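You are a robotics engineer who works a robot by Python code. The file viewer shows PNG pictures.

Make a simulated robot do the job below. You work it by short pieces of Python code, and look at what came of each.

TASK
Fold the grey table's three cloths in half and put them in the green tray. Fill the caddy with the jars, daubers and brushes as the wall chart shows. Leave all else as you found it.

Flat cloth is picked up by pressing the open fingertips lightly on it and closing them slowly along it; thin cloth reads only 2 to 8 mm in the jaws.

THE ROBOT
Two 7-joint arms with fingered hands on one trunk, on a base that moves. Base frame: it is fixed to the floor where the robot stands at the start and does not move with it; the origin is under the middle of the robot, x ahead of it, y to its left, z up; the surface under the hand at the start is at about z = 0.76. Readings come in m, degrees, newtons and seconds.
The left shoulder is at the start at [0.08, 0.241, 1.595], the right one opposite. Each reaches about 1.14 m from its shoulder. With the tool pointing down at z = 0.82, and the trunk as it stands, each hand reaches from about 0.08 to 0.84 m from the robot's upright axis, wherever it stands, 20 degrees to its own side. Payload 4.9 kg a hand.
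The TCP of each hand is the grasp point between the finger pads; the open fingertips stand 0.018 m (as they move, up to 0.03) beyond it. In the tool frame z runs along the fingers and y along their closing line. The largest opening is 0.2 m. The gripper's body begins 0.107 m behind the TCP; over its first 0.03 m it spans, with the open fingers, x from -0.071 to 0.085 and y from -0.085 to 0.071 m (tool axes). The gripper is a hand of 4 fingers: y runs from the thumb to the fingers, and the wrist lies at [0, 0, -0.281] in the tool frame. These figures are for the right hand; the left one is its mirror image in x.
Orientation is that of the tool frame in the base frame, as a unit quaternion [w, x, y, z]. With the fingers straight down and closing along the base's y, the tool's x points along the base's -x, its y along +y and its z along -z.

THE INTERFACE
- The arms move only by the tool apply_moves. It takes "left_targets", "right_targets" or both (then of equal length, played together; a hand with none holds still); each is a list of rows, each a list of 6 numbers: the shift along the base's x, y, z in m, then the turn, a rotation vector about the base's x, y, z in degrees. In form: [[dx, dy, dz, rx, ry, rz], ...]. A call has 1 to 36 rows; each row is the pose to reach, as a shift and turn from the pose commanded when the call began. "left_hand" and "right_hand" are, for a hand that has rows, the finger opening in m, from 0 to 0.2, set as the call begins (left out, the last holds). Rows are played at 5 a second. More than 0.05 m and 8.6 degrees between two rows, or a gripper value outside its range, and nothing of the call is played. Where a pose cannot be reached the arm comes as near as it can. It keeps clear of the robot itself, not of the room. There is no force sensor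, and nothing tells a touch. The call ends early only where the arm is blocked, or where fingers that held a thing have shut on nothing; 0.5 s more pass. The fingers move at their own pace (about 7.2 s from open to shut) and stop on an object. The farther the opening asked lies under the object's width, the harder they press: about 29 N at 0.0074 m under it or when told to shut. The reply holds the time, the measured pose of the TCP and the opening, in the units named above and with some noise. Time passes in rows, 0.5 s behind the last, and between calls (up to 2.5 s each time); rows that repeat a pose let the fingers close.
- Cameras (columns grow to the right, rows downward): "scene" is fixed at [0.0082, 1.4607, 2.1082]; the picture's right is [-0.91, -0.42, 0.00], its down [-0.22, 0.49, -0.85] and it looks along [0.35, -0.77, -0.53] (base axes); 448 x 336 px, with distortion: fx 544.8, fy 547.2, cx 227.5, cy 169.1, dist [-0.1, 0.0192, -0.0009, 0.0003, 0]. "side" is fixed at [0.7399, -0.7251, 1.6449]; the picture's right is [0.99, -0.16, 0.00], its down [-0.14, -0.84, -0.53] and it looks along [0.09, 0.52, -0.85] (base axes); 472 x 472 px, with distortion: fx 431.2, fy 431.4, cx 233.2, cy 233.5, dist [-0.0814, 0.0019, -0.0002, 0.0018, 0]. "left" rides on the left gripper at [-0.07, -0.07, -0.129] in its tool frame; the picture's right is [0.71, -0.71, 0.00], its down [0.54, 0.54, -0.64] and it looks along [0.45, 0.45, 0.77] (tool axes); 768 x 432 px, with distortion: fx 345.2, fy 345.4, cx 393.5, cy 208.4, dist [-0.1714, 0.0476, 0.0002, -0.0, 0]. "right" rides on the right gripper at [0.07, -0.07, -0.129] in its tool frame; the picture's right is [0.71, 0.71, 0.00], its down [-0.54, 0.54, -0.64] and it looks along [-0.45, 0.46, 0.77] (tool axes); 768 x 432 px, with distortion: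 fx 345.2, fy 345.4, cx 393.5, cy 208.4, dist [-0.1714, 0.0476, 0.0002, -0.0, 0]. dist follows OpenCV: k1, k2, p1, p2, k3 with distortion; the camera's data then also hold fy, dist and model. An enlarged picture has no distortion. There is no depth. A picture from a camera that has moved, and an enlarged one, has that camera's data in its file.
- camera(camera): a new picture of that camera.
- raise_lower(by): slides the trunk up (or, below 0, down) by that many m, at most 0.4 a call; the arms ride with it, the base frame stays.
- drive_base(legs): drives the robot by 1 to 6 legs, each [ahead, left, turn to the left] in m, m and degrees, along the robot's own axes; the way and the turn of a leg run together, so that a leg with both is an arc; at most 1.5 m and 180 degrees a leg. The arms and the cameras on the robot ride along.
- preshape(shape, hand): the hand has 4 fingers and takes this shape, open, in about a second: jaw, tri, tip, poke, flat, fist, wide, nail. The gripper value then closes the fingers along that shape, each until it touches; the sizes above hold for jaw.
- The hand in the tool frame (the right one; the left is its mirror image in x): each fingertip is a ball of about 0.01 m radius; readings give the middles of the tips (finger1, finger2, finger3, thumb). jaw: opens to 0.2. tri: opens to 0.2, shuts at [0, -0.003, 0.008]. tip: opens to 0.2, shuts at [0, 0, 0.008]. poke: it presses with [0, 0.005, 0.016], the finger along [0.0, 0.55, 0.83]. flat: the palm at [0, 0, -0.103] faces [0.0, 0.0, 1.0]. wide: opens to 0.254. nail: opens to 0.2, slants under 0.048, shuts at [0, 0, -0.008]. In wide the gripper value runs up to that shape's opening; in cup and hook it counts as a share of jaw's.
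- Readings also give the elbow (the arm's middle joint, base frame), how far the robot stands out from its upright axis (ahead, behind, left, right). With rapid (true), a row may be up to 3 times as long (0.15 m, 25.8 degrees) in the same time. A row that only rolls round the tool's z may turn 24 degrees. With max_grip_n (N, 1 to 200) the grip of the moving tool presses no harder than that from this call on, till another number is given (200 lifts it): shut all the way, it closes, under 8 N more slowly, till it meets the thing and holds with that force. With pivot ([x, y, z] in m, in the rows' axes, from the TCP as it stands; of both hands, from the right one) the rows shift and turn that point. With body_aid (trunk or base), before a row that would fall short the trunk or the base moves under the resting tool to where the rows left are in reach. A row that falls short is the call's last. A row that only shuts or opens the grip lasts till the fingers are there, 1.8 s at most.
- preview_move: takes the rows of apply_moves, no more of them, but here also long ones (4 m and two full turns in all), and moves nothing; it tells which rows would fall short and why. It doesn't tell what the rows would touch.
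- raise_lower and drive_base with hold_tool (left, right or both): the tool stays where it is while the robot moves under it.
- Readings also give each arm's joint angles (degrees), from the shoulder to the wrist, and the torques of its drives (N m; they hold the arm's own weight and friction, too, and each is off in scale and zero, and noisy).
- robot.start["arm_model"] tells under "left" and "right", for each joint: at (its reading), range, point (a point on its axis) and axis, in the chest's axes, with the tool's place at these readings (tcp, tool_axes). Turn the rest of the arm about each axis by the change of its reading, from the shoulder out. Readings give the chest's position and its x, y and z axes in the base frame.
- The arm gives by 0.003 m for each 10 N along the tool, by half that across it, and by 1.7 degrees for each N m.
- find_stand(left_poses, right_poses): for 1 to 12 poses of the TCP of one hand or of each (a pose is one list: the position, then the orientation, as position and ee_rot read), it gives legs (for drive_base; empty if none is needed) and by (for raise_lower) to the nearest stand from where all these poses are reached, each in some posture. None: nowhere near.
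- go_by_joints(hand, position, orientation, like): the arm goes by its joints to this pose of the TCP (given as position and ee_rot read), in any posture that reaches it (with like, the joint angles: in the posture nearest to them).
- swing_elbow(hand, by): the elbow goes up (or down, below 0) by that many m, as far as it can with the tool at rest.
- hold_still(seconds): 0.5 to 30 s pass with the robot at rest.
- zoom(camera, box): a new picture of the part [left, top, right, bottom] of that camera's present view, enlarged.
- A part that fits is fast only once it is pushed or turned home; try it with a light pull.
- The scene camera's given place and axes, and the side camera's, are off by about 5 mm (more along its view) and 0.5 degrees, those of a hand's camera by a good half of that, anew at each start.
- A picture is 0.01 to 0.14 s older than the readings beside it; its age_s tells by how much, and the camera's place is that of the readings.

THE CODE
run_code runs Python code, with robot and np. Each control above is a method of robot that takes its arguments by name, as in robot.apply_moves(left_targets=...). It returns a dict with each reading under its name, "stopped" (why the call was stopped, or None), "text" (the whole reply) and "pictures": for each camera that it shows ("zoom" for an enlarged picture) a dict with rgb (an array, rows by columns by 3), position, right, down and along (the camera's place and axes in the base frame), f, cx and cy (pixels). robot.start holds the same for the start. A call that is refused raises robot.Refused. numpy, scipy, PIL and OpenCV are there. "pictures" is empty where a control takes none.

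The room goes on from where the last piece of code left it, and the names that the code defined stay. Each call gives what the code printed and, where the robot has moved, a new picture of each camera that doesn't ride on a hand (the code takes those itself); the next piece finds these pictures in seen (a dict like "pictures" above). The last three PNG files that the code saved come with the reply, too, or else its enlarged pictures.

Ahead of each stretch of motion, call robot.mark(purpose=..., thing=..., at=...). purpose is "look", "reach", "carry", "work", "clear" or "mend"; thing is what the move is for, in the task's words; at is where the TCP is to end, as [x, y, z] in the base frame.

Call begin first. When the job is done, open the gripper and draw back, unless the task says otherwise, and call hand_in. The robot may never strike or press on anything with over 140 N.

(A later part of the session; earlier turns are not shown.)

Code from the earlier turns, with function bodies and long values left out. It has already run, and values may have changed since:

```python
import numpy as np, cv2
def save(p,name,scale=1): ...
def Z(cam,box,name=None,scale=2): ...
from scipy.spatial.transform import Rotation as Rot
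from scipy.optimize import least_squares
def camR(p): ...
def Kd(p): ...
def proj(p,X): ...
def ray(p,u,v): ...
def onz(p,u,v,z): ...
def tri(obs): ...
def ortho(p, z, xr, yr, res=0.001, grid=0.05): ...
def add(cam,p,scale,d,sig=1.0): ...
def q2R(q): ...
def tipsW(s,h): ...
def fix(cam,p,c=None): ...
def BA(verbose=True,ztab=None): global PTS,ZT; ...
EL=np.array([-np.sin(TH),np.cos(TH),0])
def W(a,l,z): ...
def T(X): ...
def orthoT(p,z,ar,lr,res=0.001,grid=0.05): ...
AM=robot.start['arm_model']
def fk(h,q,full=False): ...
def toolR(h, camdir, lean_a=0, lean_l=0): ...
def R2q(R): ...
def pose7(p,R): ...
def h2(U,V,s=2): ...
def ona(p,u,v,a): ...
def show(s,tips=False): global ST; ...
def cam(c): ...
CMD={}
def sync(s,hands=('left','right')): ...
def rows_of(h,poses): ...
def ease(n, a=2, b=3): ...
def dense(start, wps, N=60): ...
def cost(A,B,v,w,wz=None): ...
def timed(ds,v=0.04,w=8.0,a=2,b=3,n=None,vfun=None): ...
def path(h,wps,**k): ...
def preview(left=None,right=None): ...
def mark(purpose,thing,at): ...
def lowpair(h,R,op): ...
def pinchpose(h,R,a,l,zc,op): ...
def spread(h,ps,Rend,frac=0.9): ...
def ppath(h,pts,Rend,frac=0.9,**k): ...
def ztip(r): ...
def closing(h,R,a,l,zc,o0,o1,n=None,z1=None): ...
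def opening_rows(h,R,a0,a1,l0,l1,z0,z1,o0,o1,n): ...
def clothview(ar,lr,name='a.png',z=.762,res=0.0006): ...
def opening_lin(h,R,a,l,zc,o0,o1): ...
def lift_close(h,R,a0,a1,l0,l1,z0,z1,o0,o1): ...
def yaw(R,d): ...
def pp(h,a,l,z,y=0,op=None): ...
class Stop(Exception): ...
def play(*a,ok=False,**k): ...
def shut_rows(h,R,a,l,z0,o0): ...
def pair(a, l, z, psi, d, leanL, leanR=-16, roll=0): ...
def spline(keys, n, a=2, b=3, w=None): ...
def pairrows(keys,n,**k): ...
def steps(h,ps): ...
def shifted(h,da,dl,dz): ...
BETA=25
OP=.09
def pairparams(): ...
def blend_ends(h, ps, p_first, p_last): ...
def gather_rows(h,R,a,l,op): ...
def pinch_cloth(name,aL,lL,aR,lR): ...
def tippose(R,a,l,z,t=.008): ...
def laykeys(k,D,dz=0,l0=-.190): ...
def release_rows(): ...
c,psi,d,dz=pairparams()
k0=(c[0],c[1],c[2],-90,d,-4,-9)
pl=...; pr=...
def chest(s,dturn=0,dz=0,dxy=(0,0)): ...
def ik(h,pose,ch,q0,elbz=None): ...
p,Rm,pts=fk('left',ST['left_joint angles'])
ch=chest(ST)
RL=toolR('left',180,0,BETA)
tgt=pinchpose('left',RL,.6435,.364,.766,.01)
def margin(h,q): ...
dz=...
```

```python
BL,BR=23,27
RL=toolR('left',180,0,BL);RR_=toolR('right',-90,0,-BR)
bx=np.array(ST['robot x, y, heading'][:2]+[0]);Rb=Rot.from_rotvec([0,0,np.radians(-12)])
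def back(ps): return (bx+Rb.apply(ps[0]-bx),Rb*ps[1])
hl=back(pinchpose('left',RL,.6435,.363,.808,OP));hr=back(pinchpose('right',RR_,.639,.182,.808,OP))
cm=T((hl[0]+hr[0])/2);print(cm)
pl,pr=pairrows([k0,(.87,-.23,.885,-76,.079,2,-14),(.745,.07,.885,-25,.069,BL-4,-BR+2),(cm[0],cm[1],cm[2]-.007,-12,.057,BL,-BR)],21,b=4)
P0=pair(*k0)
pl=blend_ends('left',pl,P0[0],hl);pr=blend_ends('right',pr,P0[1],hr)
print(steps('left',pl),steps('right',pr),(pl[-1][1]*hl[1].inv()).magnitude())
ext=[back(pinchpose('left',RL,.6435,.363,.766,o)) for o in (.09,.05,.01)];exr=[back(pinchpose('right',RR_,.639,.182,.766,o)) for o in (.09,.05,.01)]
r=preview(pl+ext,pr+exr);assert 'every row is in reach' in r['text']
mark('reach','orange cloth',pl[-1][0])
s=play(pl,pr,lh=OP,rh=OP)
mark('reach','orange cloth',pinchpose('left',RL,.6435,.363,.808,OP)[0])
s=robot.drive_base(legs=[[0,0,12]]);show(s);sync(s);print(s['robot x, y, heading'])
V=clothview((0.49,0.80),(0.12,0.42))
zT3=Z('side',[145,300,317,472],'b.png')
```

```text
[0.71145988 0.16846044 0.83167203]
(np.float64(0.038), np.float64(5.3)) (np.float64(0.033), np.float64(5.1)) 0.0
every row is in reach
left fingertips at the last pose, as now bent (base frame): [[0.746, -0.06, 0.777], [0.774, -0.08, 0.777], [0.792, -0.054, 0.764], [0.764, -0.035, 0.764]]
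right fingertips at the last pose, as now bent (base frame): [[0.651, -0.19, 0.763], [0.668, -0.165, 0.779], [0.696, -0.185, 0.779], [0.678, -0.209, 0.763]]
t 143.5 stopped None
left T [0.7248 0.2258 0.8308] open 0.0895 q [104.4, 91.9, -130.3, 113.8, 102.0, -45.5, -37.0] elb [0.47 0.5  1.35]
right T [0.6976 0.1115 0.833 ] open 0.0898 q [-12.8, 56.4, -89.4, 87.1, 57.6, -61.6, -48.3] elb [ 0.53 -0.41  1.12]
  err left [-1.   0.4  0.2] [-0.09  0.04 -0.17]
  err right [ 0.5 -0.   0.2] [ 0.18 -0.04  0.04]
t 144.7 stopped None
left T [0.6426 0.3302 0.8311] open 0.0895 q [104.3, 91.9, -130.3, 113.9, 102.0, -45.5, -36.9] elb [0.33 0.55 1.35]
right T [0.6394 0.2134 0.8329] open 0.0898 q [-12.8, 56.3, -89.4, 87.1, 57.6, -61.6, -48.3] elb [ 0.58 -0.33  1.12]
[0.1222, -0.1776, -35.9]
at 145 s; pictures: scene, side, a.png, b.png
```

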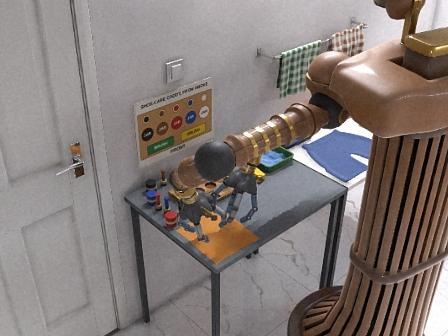

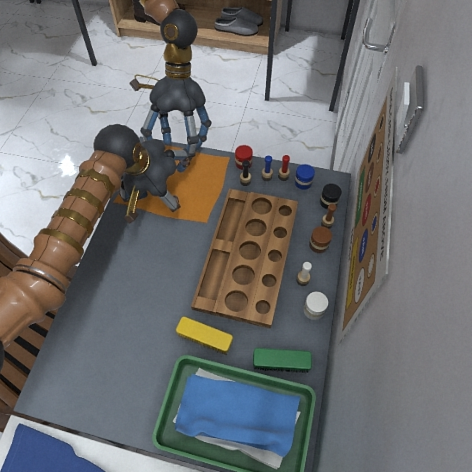

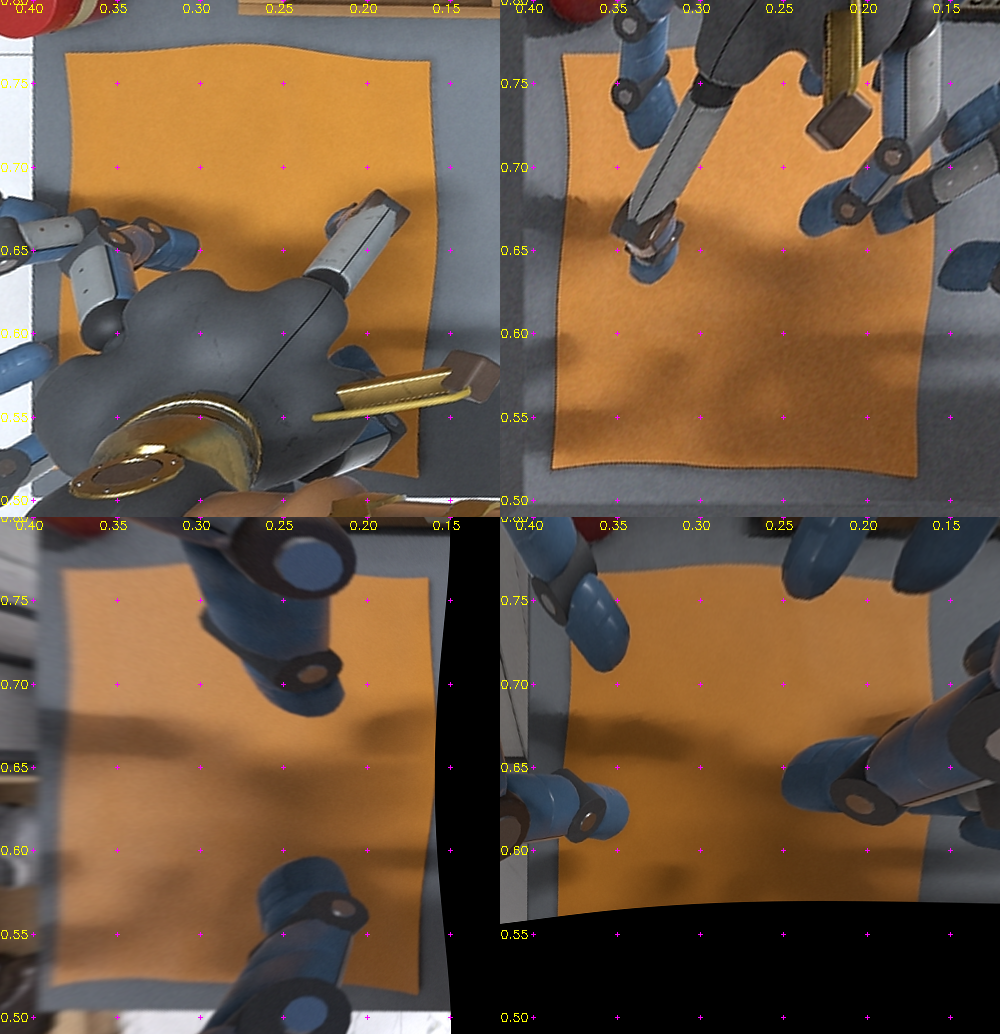

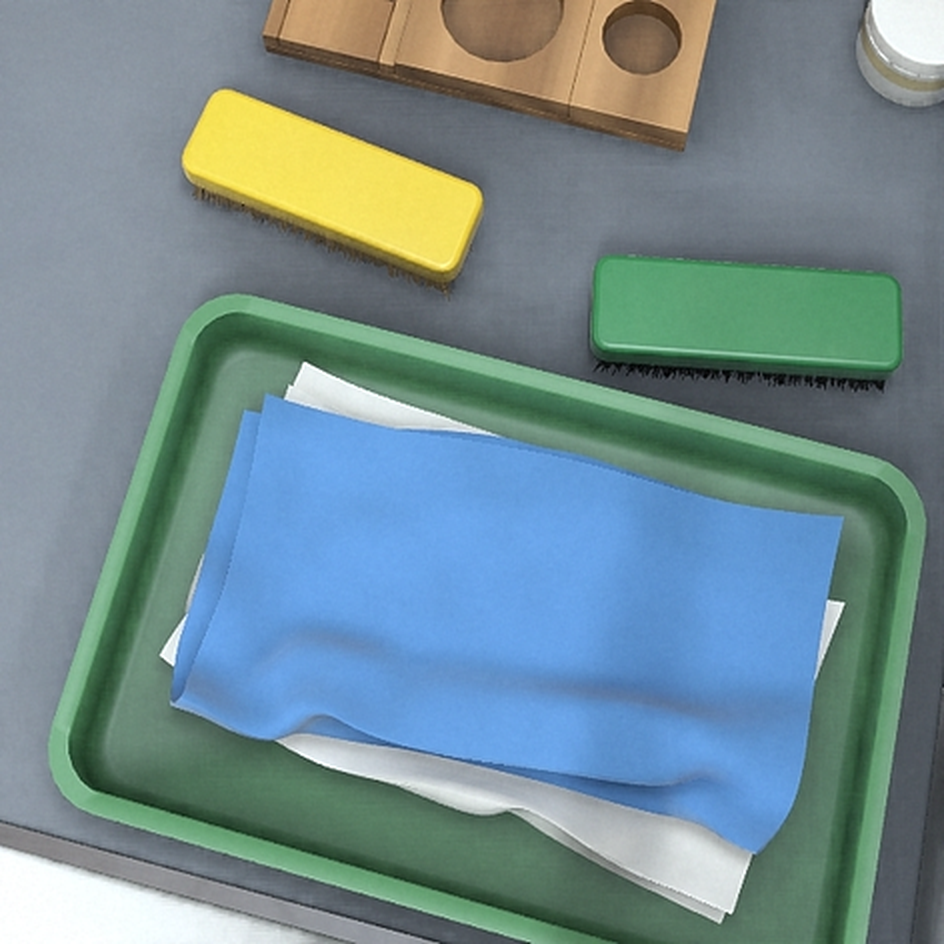

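```python
s=pinch_cloth('orange cloth',.6437,.362,.639,.181)
V=clothview((0.49,0.80),(0.12,0.42))
Z('right',[250,30,550,260],'r.png',1.5);Z('scene',[175,200,265,268],'c.png')
```

```text
t 145.9 stopped None
left T [0.6424 0.3308 0.794 ] open 0.0898 q [103.1, 88.3, -132.3, 110.4, 99.3, -44.7, -36.8] elb [0.34 0.55 1.32]
   tips [[-0.0544, -0.0004, 0.0081], [0.0001, 0.0538, 0.008], [0.0545, 0.0007, 0.0078], [-0.0002, -0.0537, 0.0071]] 
   tq [-0.94, 24.49, 9.37, 1.25, -0.28, 1.08, -0.35] tipz [0.8013 0.801  0.7721 0.7731]
right T [0.6386 0.2127 0.7968] open 0.0895 q [-13.3, 54.0, -90.3, 83.7, 56.1, -58.9, -50.4] elb [ 0.57 -0.32  1.1 ]
   tips [[0.054, 0.0011, 0.0083], [0.0001, 0.0556, 0.0077], [-0.0537, 0.0002, 0.008], [-0.0002, -0.0539, 0.008]] 
   tq [-0.38, 38.27, 9.41, 8.18, 0.67, 0.18, 0.31] tipz [0.7721 0.8076 0.8074 0.7726]
  err left [-1.3  1.5  2.4] [ 0.45  0.22 -0.07]
  err right [-0.4  0.7  3. ] [ 0.17 -0.42  0.2 ]
t 149.8 stopped None
left T [0.6432 0.3572 0.7849] open 0.0 q [104.3, 87.1, -131.8, 106.5, 102.0, -46.2, -42.5] elb [0.33 0.55 1.31]
   tips [[-0.009, 0.0011, 0.0128], [0.0007, 0.0144, 0.0117], [0.0129, 0.0028, 0.0115], [-0.0007, -0.011, 0.0099]] 
   tq [-0.93, 23.39, 7.89, 2.25, 0.01, 0.76, -0.1] tipz [0.7759 0.7779 0.7715 0.773 ]
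right T [0.6392 0.1874 0.7845] open 0.0 q [-9.6, 53.0, -92.5, 85.8, 55.5, -58.5, -50.7] elb [ 0.57 -0.35  1.09]
   tips [[0.0114, 0.0033, 0.0106], [-0.0024, 0.0099, 0.0119], [-0.0107, -0.0007, 0.008], [0.0002, -0.0124, 0.0087]] 
   tq [-0.44, 36.22, 9.84, 9.97, 0.5, 0.42, 0.17] tipz [0.7724 0.7778 0.7806 0.7727]
  err left [-0.5  1.8  3.4] [ 0.15  0.04 -0.01]
  err right [0.2 0.6 2.6] [ 0.04 -0.13 -0.22]
at 151 s; pictures: scene, side, a.png, r.png, c.png
```

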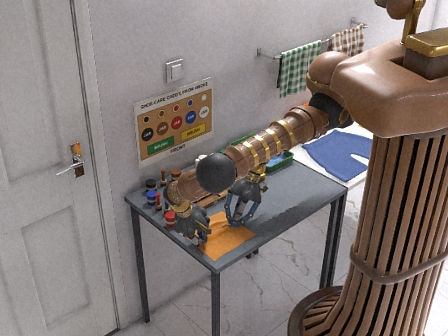

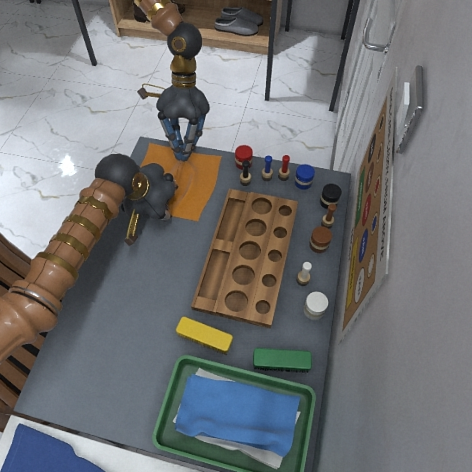

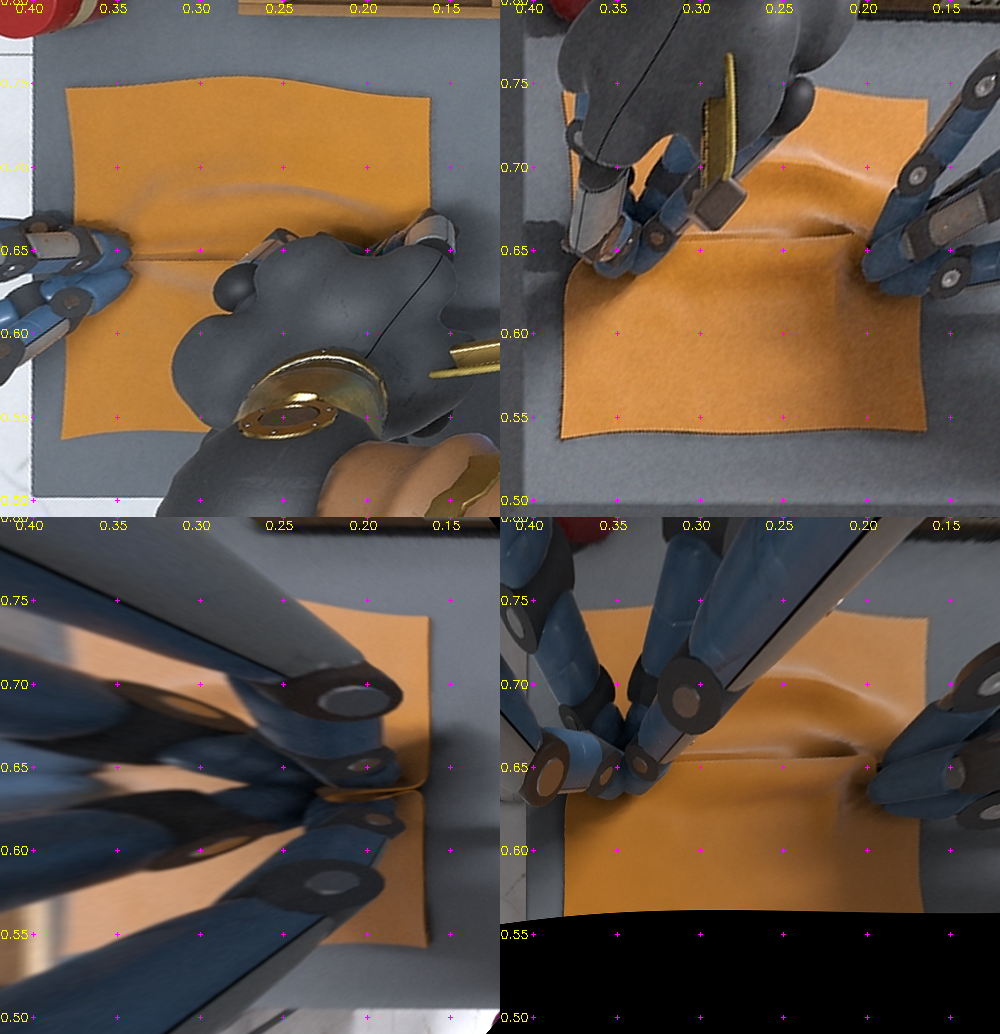

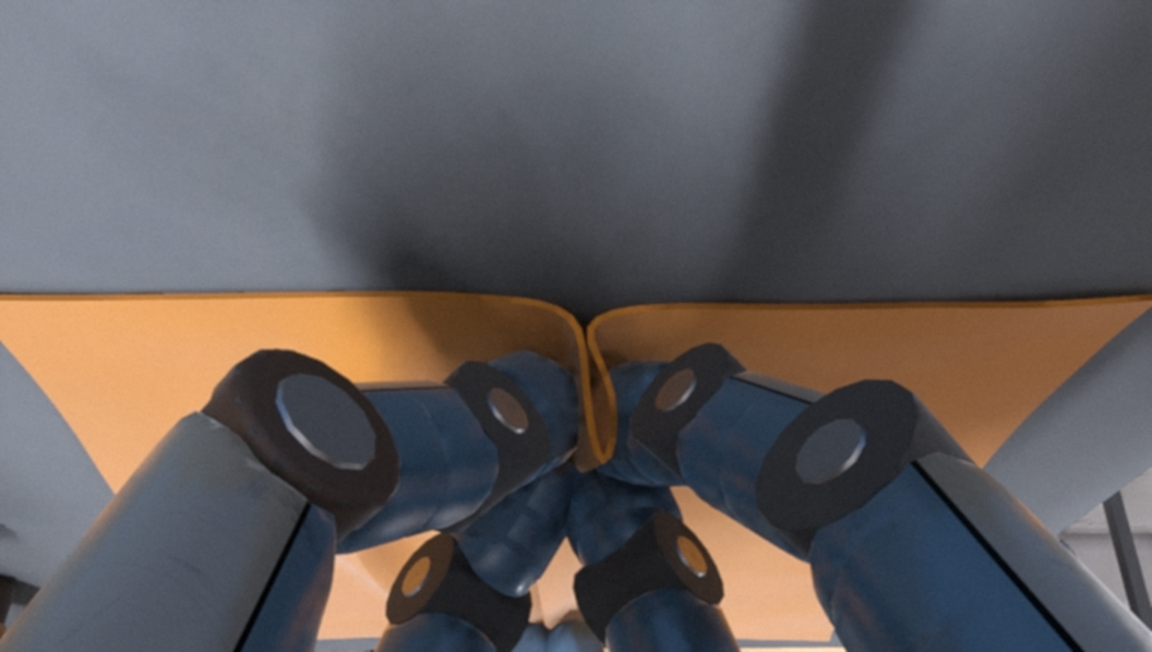

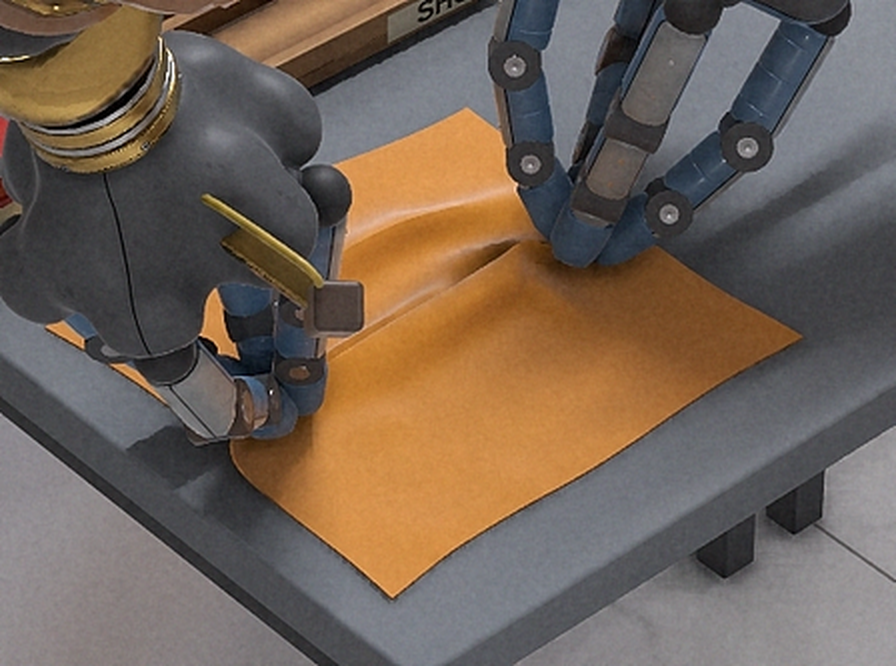

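```python
TIP={h:np.array([0,0,.010]) for h in ('left','right')}
c,psi,d,dz=pairparams();print(c,psi,d,dz)
k0=(c[0],c[1],c[2],0,d,BL,-BR);D=d-.001
k1=(.650,c[1]-.012,.915,-3,D,16,-23)
pl,pr=pairrows([k0,(c[0],c[1],.83,0,d-.0005,BL-2,-BR+1),k1],9,a=4,b=2)
P0=pair(*k0);pl=blend_ends('left',pl,P0[0],pl[-1]);pr=blend_ends('right',pr,P0[1],pr[-1])
r=preview(pl,pr);assert 'every row is in reach' in r['text']
mark('work','orange cloth',pl[-1][0])
s=play(pl,pr,tips=True)
zr=Z('right',[200,0,600,300],'a.png',1.5);zs=Z('scene',[175,180,265,250],'c.png')
A1=.935;k2=(A1,-.189,.897,-90,D,-4,-9)
keys=[k1,(.75,.06,.932,-38,D,8,-17),(.90,-.125,.935,-82,D,-2,-10),(A1,-.186,.922,-90,D,-4,-9),k2]
pl,pr=pairrows(keys,23,b=5,w=[1,1,1.5,.003,1,.003,.003])
pl2,pr2=pairrows(laykeys(k2,D,.004),12,a=2,b=4)
print(steps('left',pl),steps('right',pr));r=preview(pl+pl2,pr+pr2)
```

```text
[0.64135    0.27140682 0.7726683 ] -1.6815652531847693 0.08008277590139799 -0.0007299636142981125
every row is in reach
left fingertips at the last pose, as now bent (base frame): [[0.726, 0.051, 0.915], [0.737, 0.046, 0.914], [0.743, 0.057, 0.912], [0.731, 0.064, 0.914]]
right fingertips at the last pose, as now bent (base frame): [[0.654, -0.085, 0.915], [0.664, -0.076, 0.917], [0.673, -0.084, 0.92], [0.668, -0.096, 0.914]]
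t 153.1 stopped None
left T [0.6539 0.342  0.9248] open 0.0 q [103.5, 103.4, -124.1, 122.0, 102.3, -48.4, -30.6] elb [0.34 0.54 1.44]
   tips [[-0.0106, 0.0011, 0.0091], [-0.0002, 0.0116, 0.0096], [0.0111, 0.0011, 0.0106], [-0.0002, -0.0095, 0.0088]] 
   tq [0.11, 25.57, 11.1, 0.68, 0.48, 0.22, -0.12] tipz [0.9183 0.9179 0.9127 0.9145]
right T [0.6447 0.1776 0.9247] open 0.0 q [-9.7, 62.2, -86.2, 96.9, 60.7, -73.4, -40.8] elb [ 0.61 -0.35  1.16]
   tips [[0.0113, 0.0028, 0.0092], [-0.0019, 0.0093, 0.0126], [-0.0107, -0.0007, 0.008], [0.0006, -0.0108, 0.009]] 
   tq [0.27, 42.75, 13.95, 8.66, -0.01, 1.01, 0.13] tipz [0.9139 0.9162 0.9201 0.9133]
  err left [-0.4  0.8  0.2] [ 0.09 -0.05  0.06]
  err right [-1.   1.1  0.5] [ 0.15 -0.08  0.02]
(np.float64(0.042), np.float64(5.8)) (np.float64(0.031), np.float64(5.8))
every row is in reach
left fingertips at the last pose, as now bent (base frame): [[0.808, -0.667, 0.794], [0.802, -0.682, 0.794], [0.817, -0.688, 0.795], [0.823, -0.674, 0.796]]
right fingertips at the last pose, as now bent (base frame): [[0.666, -0.604, 0.795], [0.677, -0.614, 0.794], [0.672, -0.625, 0.799], [0.658, -0.62, 0.795]]
at 154 s; pictures: scene, side, a.png, c.png
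```

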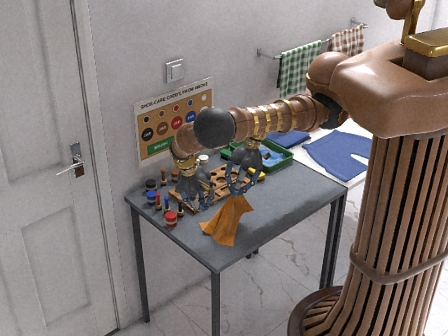

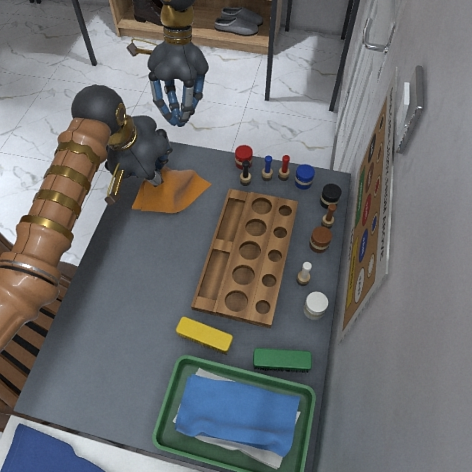

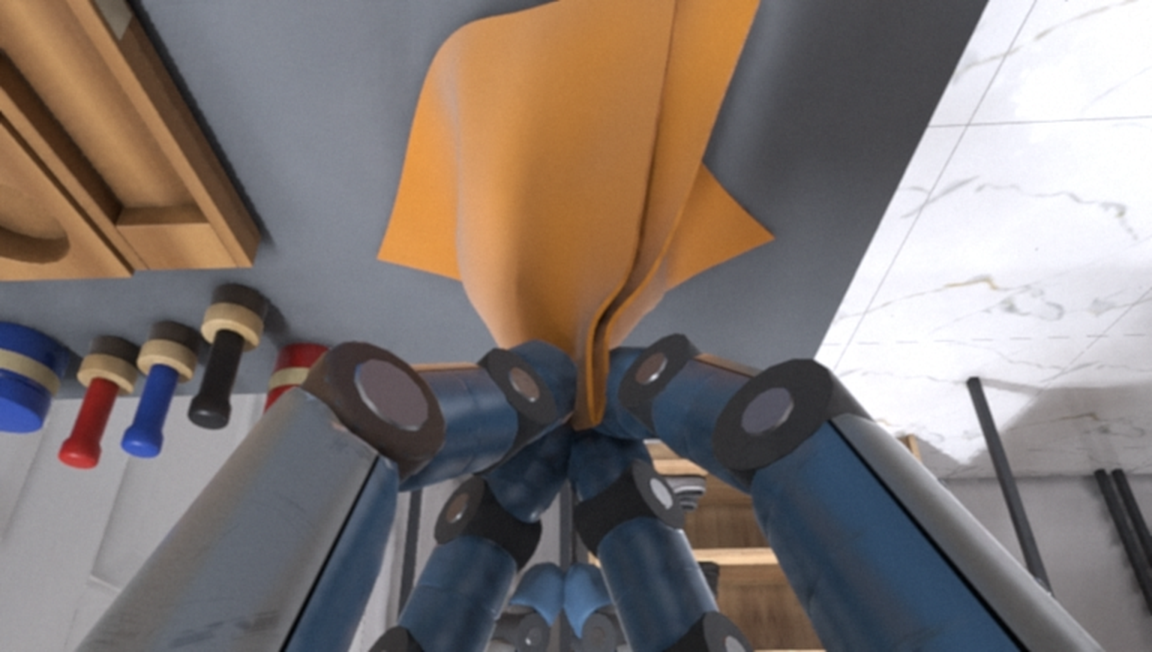

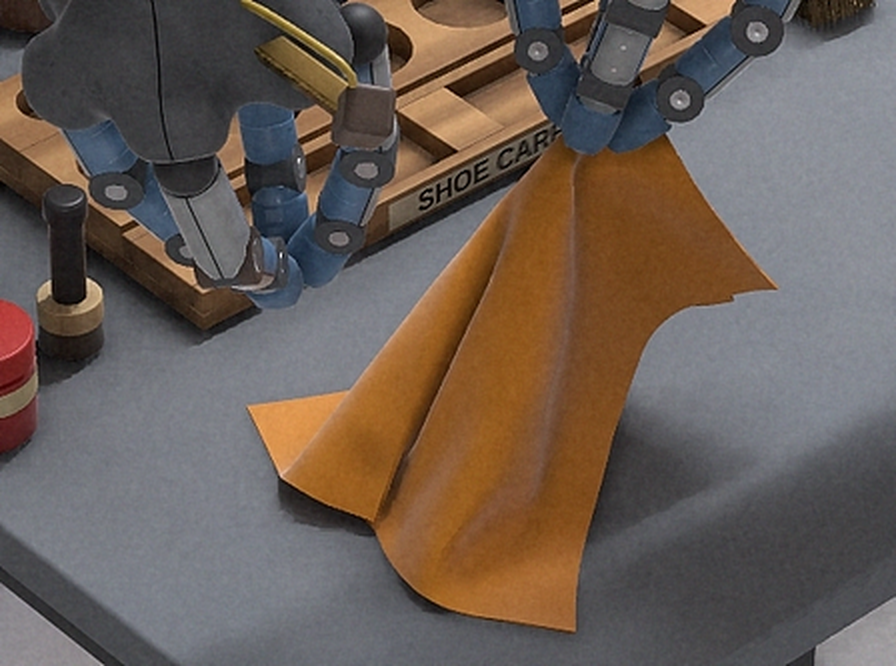

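```python
Lx=cam('left');save(Lx,'l.png',1.5)
ps=fix('scene',zs)
for uv,z in (((246,406),.762),((280,478),.775),((375,520),.765),((440,610),.762),((577,631),.762)): print(uv,T(onz(ps,*h2(*uv),z)).round(3))
```

```text
(246, 406) [0.744 0.283 0.762]
(280, 478) [0.686 0.313 0.775]
(375, 520) [0.65  0.294 0.765]
(440, 610) [0.594 0.309 0.762]
(577, 631) [0.549 0.277 0.762]
at 154 s; pictures: l.png
```

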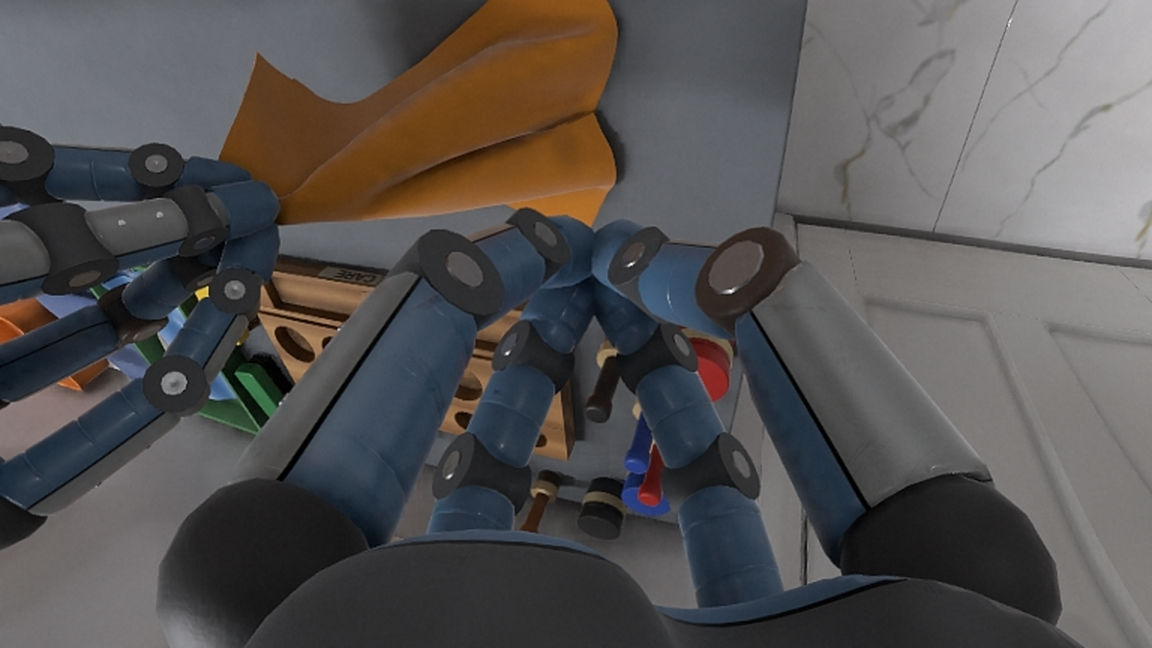

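```python
BL=25;RL=toolR('left',180,0,BL);OPm=.07
def tipR(h,a,l,z,R): return (W(a,l,z)-R.apply([0,0,.010]),R)
Rr=toolR('right',-90,0,-23)
pr=path('right',[tipR('right',.646,.125,.872,Rr)+(.05,),tipR('right',.647,.100,.812,Rr)],n=13)
pl=path('left',[pinchpose('left',RL,.648,.278,.835,OPm)],n=13,a=5)
r=preview(pl,pr);assert 'every row is in reach' in r['text']
mark('mend','orange cloth',pl[-1][0])
s=play(pl,pr,lh=OPm)
V=clothview((0.49,0.80),(0.05,0.35))
Z('left',[130,0,580,300],'l.png',1.5);zs=Z('scene',[185,195,275,262],'c.png')
```

```text
every row is in reach
left fingertips at the last pose, as now bent (base frame): [[0.683, -0.029, 0.85], [0.698, -0.035, 0.85], [0.704, -0.022, 0.843], [0.689, -0.015, 0.844]]
right fingertips at the last pose, as now bent (base frame): [[0.623, -0.161, 0.811], [0.633, -0.151, 0.813], [0.644, -0.157, 0.817], [0.638, -0.17, 0.81]]
t 156.6 stopped None
left T [0.6481 0.2532 0.8555] open 0.0722 q [100.7, 92.9, -129.7, 121.7, 97.8, -42.5, -25.2] elb [0.36 0.55 1.36]
right T [0.647  0.0968 0.8216] open 0.0 q [2.2, 55.8, -96.1, 98.1, 57.1, -66.4, -50.0] elb [ 0.57 -0.42  1.11]
  err left [ 0.1  0.6 -0.2] [ 0.11 -0.13 -0.25]
  err right [0.  0.7 0.4] [ 0.11  0.06 -0.33]
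at 157 s; pictures: scene, side, a.png, l.png, c.png
```

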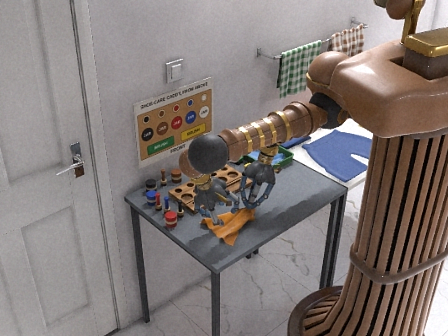

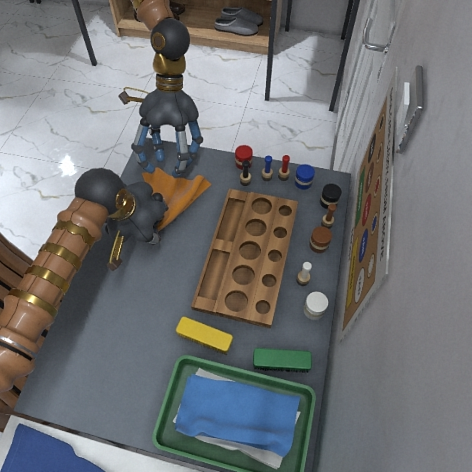

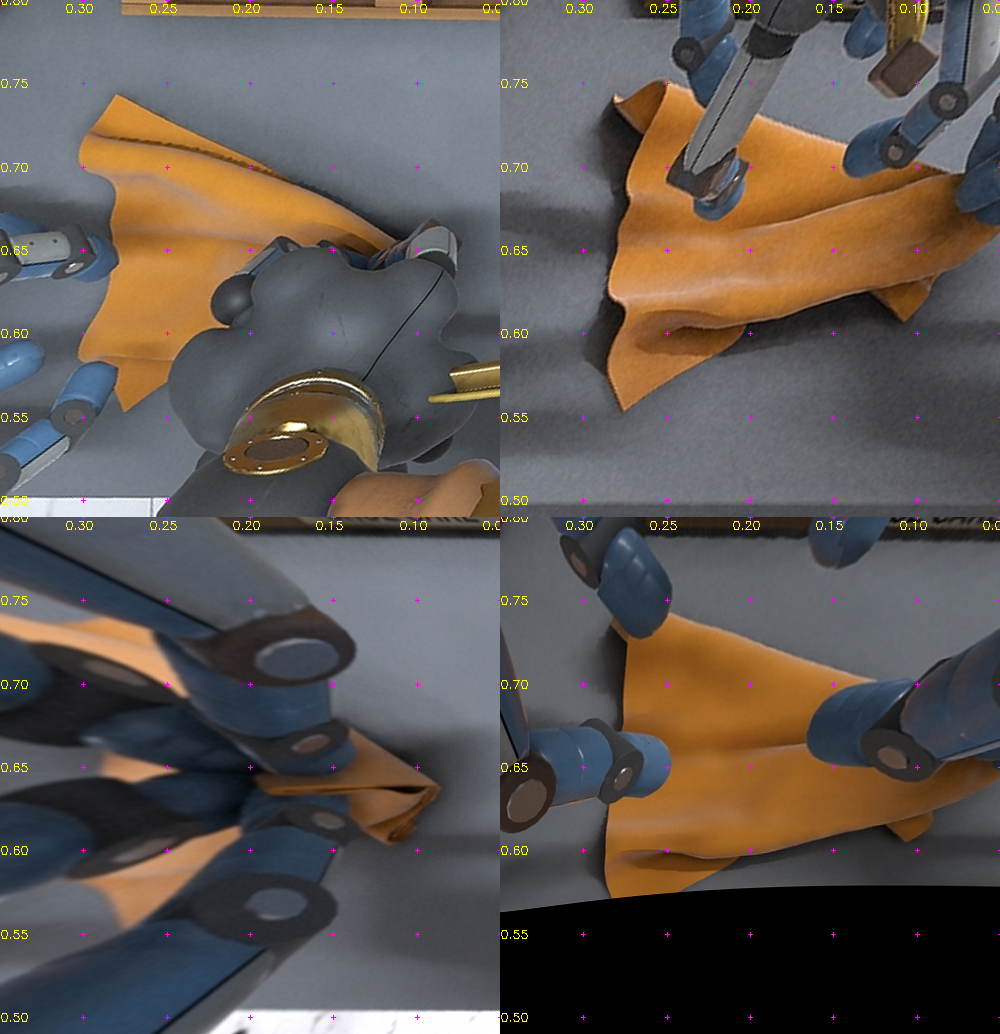

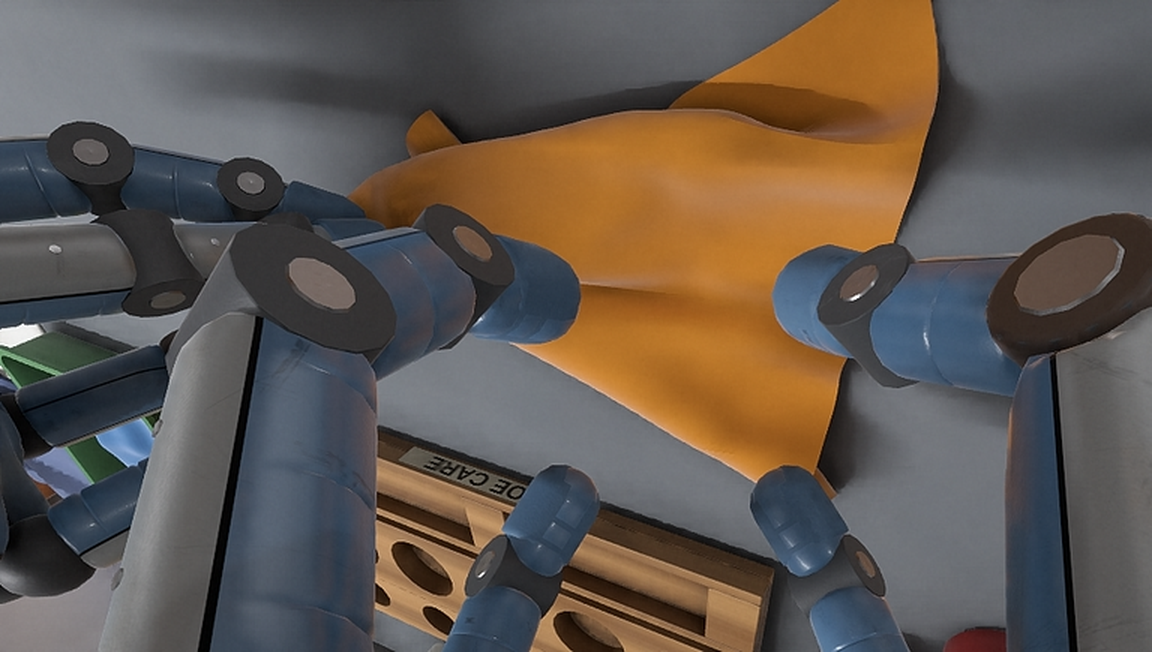

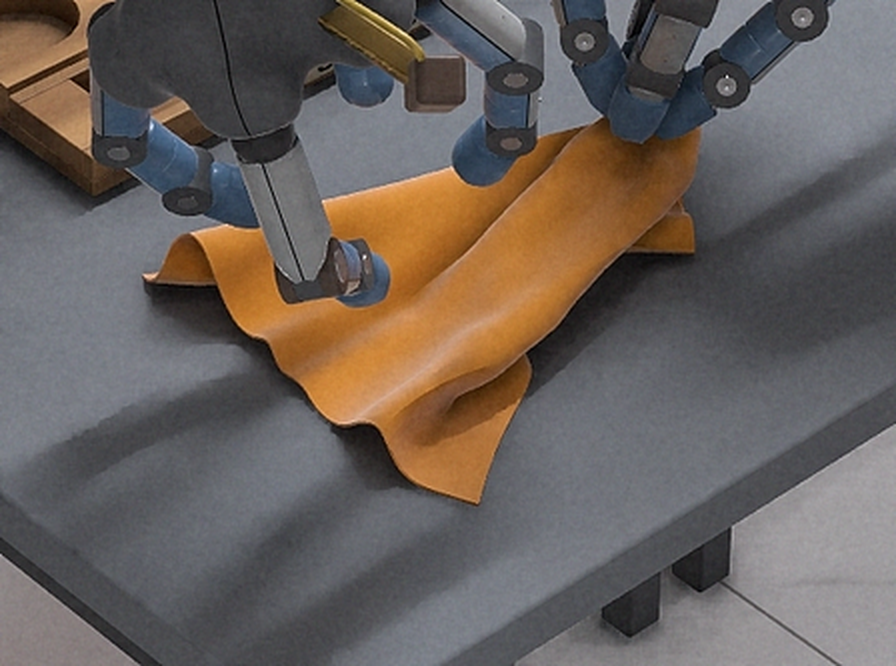

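```python
ze=Z('scene',[196,213,240,249],'a.png');zd=Z('side',[135,150,220,200],'b.png')
def onl(p,u,v,l):
    r=ray(p,u,v);o=np.array(p['position']);return T(o+r*(l-o@EL)/(r@EL))
ps=fix('scene',zs)
E=[(142,275),(155,274),(168,256),(180,238),(193,233),(203,248),(213,275),(225,305),(245,334),(268,338),(275,360),(283,375),(300,385),(315,410),(335,424),(360,423),(378,425),(385,447),(400,472),(420,487),(450,496),(478,503)]
P=np.array([onl(ps,*h2(*e),.279) for e in E]);cl=np.r_[0,np.cumsum(np.linalg.norm(np.diff(P,axis=0),axis=1))]
for p_,c_ in zip(P,cl): print(p_.round(3),round(c_,3))
```

```text
[0.746 0.279 0.759] 0.0
[0.738 0.279 0.764] 0.01
[0.73  0.279 0.778] 0.026
[0.722 0.279 0.791] 0.041
[0.714 0.279 0.798] 0.052
[0.708 0.279 0.795] 0.059
[0.702 0.279 0.785] 0.071
[0.695 0.279 0.774] 0.084
[0.684 0.279 0.766] 0.098
[0.67  0.279 0.773] 0.113
[0.666 0.279 0.764] 0.122
[0.661 0.279 0.76 ] 0.129
[0.651 0.279 0.761] 0.139
[0.642 0.279 0.754] 0.15
[0.631 0.279 0.754] 0.162
[0.616 0.279 0.763] 0.179
[0.606 0.279 0.769] 0.191
[0.602 0.279 0.76 ] 0.2
[0.594 0.279 0.754] 0.211
[0.582 0.279 0.753] 0.222
[0.566 0.279 0.76 ] 0.24
[0.55  0.279 0.766] 0.257
at 157 s; pictures: a.png, b.png
```

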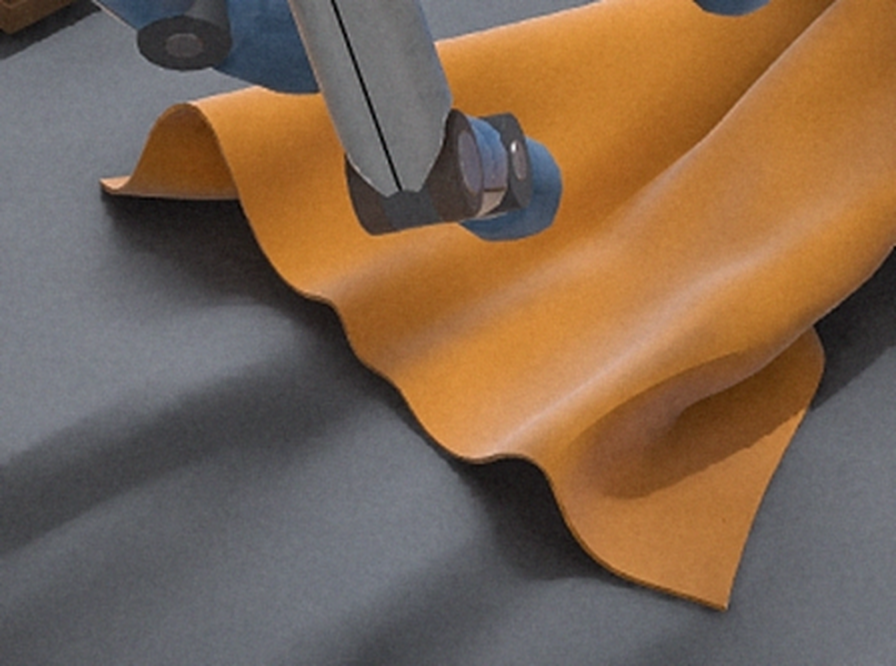

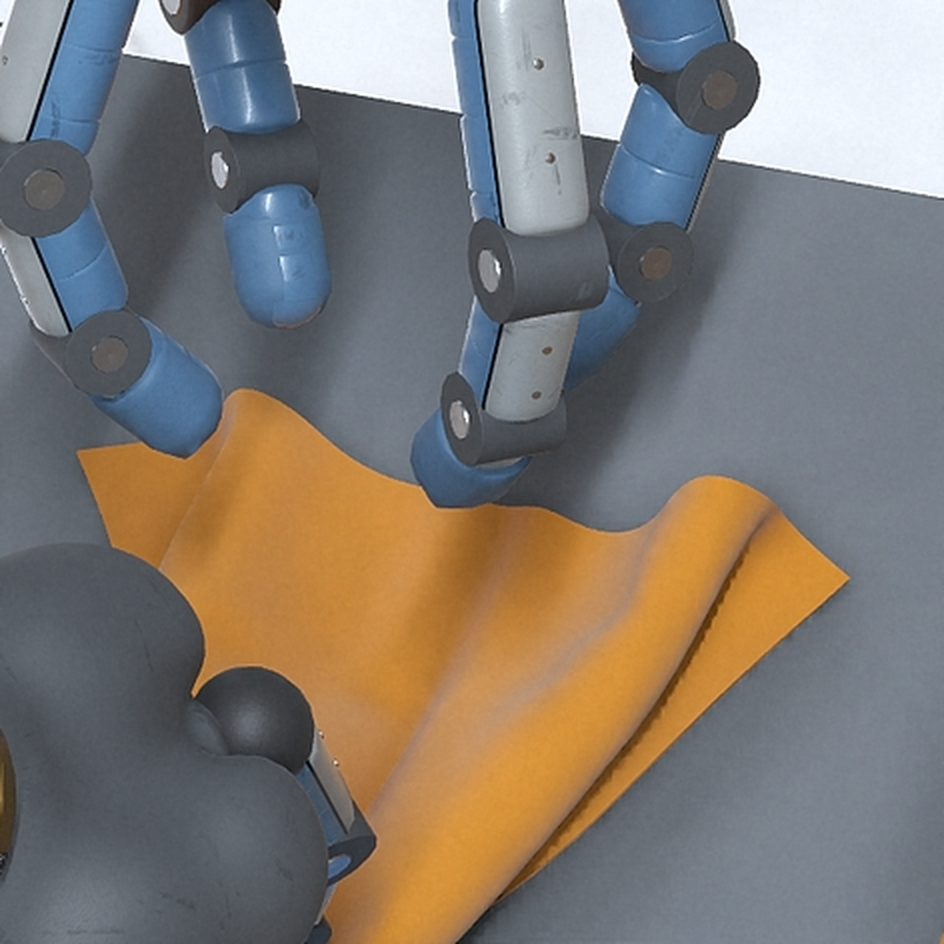

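```python
OPm=.082;aL,lL=.654,.263
hl=pinchpose('left',RL,aL,lL,.769,OPm)
mark('mend','orange cloth',hl[0])
play(path('left',[(hl[0]+[0,0,.04],RL,.02),hl],n=6,a=2,b=3),lh=OPm,tips=True)
Z('left',[180,20,580,280],'a.png',1.5)
pl=gather_rows('left',RL,aL,lL,OPm)
mark('work','orange cloth',pl[-1][0])
s=play(pl,lh=0,tips=True,ok=True)
Z('left',[180,20,580,280],'l.png',1.5);zs=Z('scene',[190,205,250,250],'c.png')
```

```text
t 158.2 stopped None
left T [0.6527 0.2347 0.7937] open 0.0819 q [96.6, 87.2, -134.3, 116.9, 91.8, -39.4, -21.5] elb [0.39 0.54 1.31]
   tips [[-0.0502, 0.0002, 0.0084], [-0.0005, 0.0515, 0.0083], [0.0504, 0.0011, 0.008], [-0.0005, -0.0505, 0.008]] 
   tq [-1.03, 23.11, 8.53, 2.5, -0.01, 0.93, -0.19] tipz [0.8011 0.8012 0.7717 0.7719]
right T [0.6466 0.0967 0.8218] open 0.0 q [2.1, 55.7, -96.1, 98.0, 57.1, -66.4, -50.0] elb [ 0.57 -0.42  1.11]
   tips [[0.0107, 0.0039, 0.0093], [-0.0019, 0.0093, 0.0126], [-0.0107, -0.0007, 0.008], [0.0006, -0.0108, 0.009]] 
   tq [-0.02, 36.91, 12.5, 9.66, 0.21, 1.02, 0.14] tipz [0.8114 0.8133 0.8172 0.8104]
  err left [-1.3  1.   2.2] [0.44 0.34 0.22]
t 161.7 stopped None
left T [0.6543 0.257  0.7836] open 0.0 q [98.1, 86.5, -134.3, 113.9, 95.3, -40.0, -27.7] elb [0.38 0.54 1.31]
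   tips [[-0.0106, -0.002, 0.011], [0.0013, 0.007, 0.012], [0.0127, 0.0029, 0.0079], [-0.0006, -0.0098, 0.0083]] 
   tq [1.07, 25.11, 8.09, 2.05, 0.02, 0.14, -0.16] tipz [0.7762 0.7744 0.7735 0.7733]
right T [0.6472 0.0964 0.8219] open 0.0 q [2.1, 55.8, -96.0, 98.1, 57.2, -66.5, -50.0] elb [ 0.57 -0.42  1.11]
   tips [[0.0107, 0.0039, 0.0093], [-0.0019, 0.0093, 0.0126], [-0.0107, -0.0007, 0.008], [0.0006, -0.0108, 0.009]] 
   tq [0.58, 38.02, 12.42, 10.01, 0.04, 0.9, 0.22] tipz [0.8115 0.8134 0.8173 0.8105]
  err left [0.3 0.2 1.9] [0.04 0.04 0.08]
at 162 s; pictures: scene, side, a.png, l.png, c.png
```

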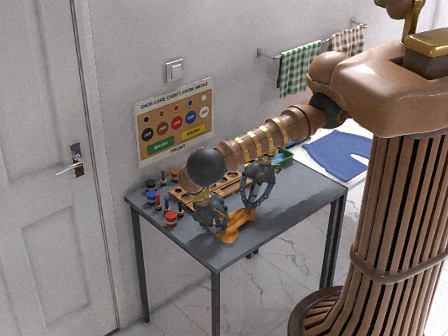

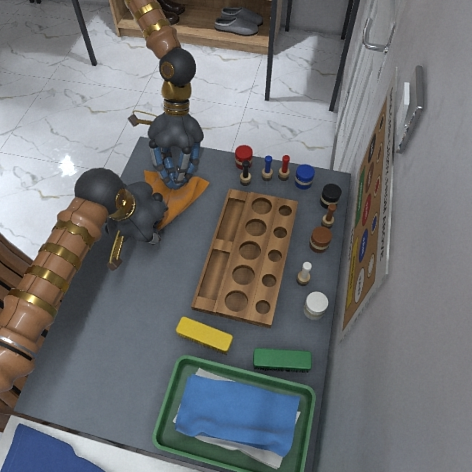

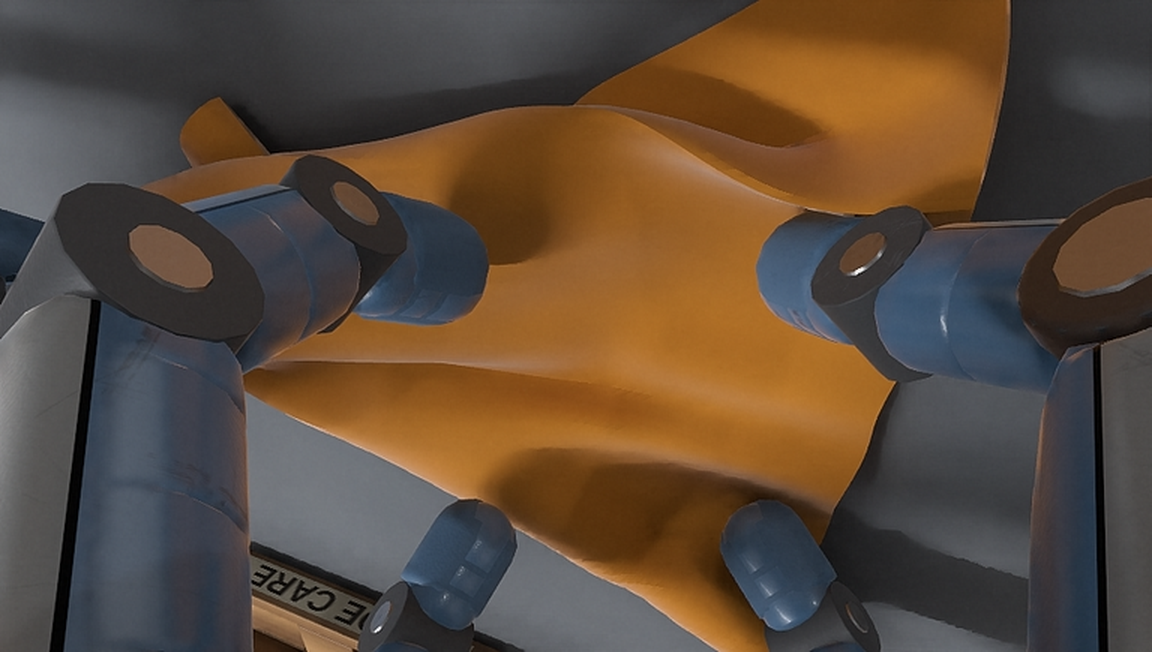

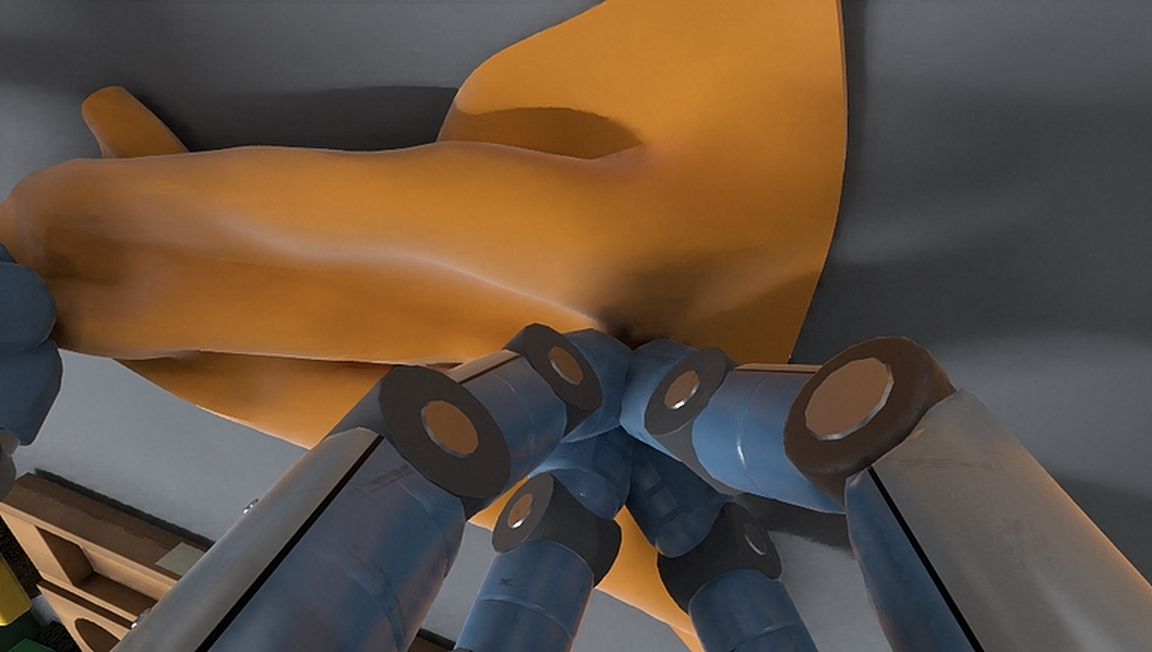

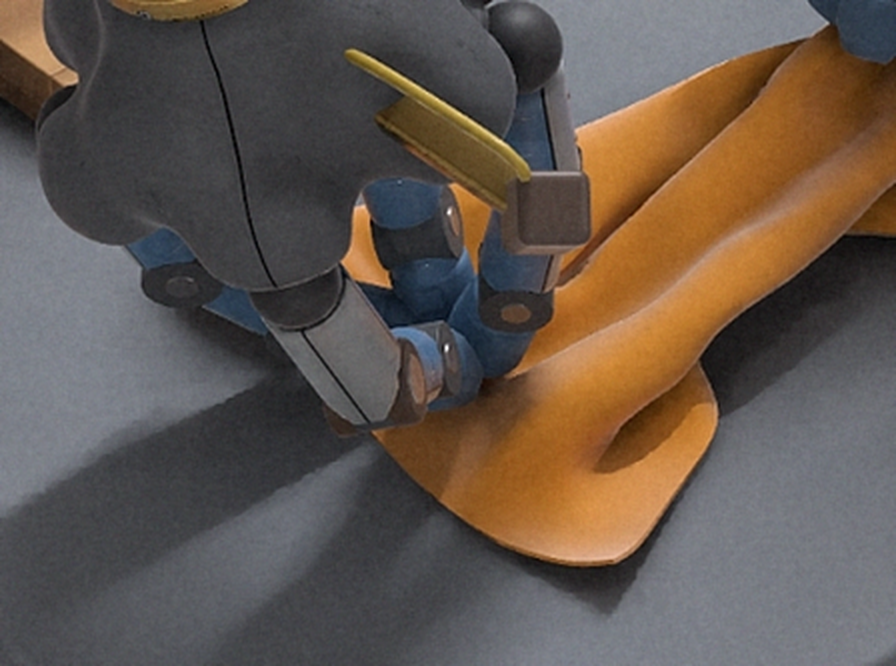

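```python
pl=path('left',[(CMD['left'][0]+W(-.002,0,.04),RL)],n=6,a=4,b=2)
mark('work','orange cloth',pl[-1][0])
s=play(pl,tips=True,ok=True)
Z('left',[180,20,580,280],'l.png',1.5);zs=Z('scene',[190,200,260,252],'c.png');Z('side',[135,140,220,225],'b.png')
```

```text
t 163.6 stopped None
left T [0.6522 0.2577 0.8219] open 0.0 q [99.3, 90.1, -132.1, 117.8, 96.8, -41.1, -26.4] elb [0.37 0.55 1.34]
   tips [[-0.0114, -0.0016, 0.0113], [0.0003, 0.0069, 0.0116], [0.0127, 0.0029, 0.0079], [-0.0006, -0.0098, 0.0083]] 
   tq [0.32, 25.12, 10.54, 3.82, 0.63, 0.33, -0.12] tipz [0.8146 0.8133 0.8118 0.8117]
right T [0.647  0.0968 0.8217] open 0.0 q [2.2, 55.7, -96.1, 98.0, 57.1, -66.4, -50.0] elb [ 0.57 -0.42  1.11]
   tips [[0.0107, 0.0039, 0.0093], [-0.0019, 0.0093, 0.0126], [-0.0107, -0.0007, 0.008], [0.0006, -0.0108, 0.009]] 
   tq [0.2, 36.77, 12.85, 11.23, 0.13, 0.96, 0.24] tipz [0.8113 0.8132 0.8171 0.8103]
  err left [0.2 0.9 0.2] [0.13 0.13 0.18]
at 165 s; pictures: scene, side, l.png, c.png, b.png
```

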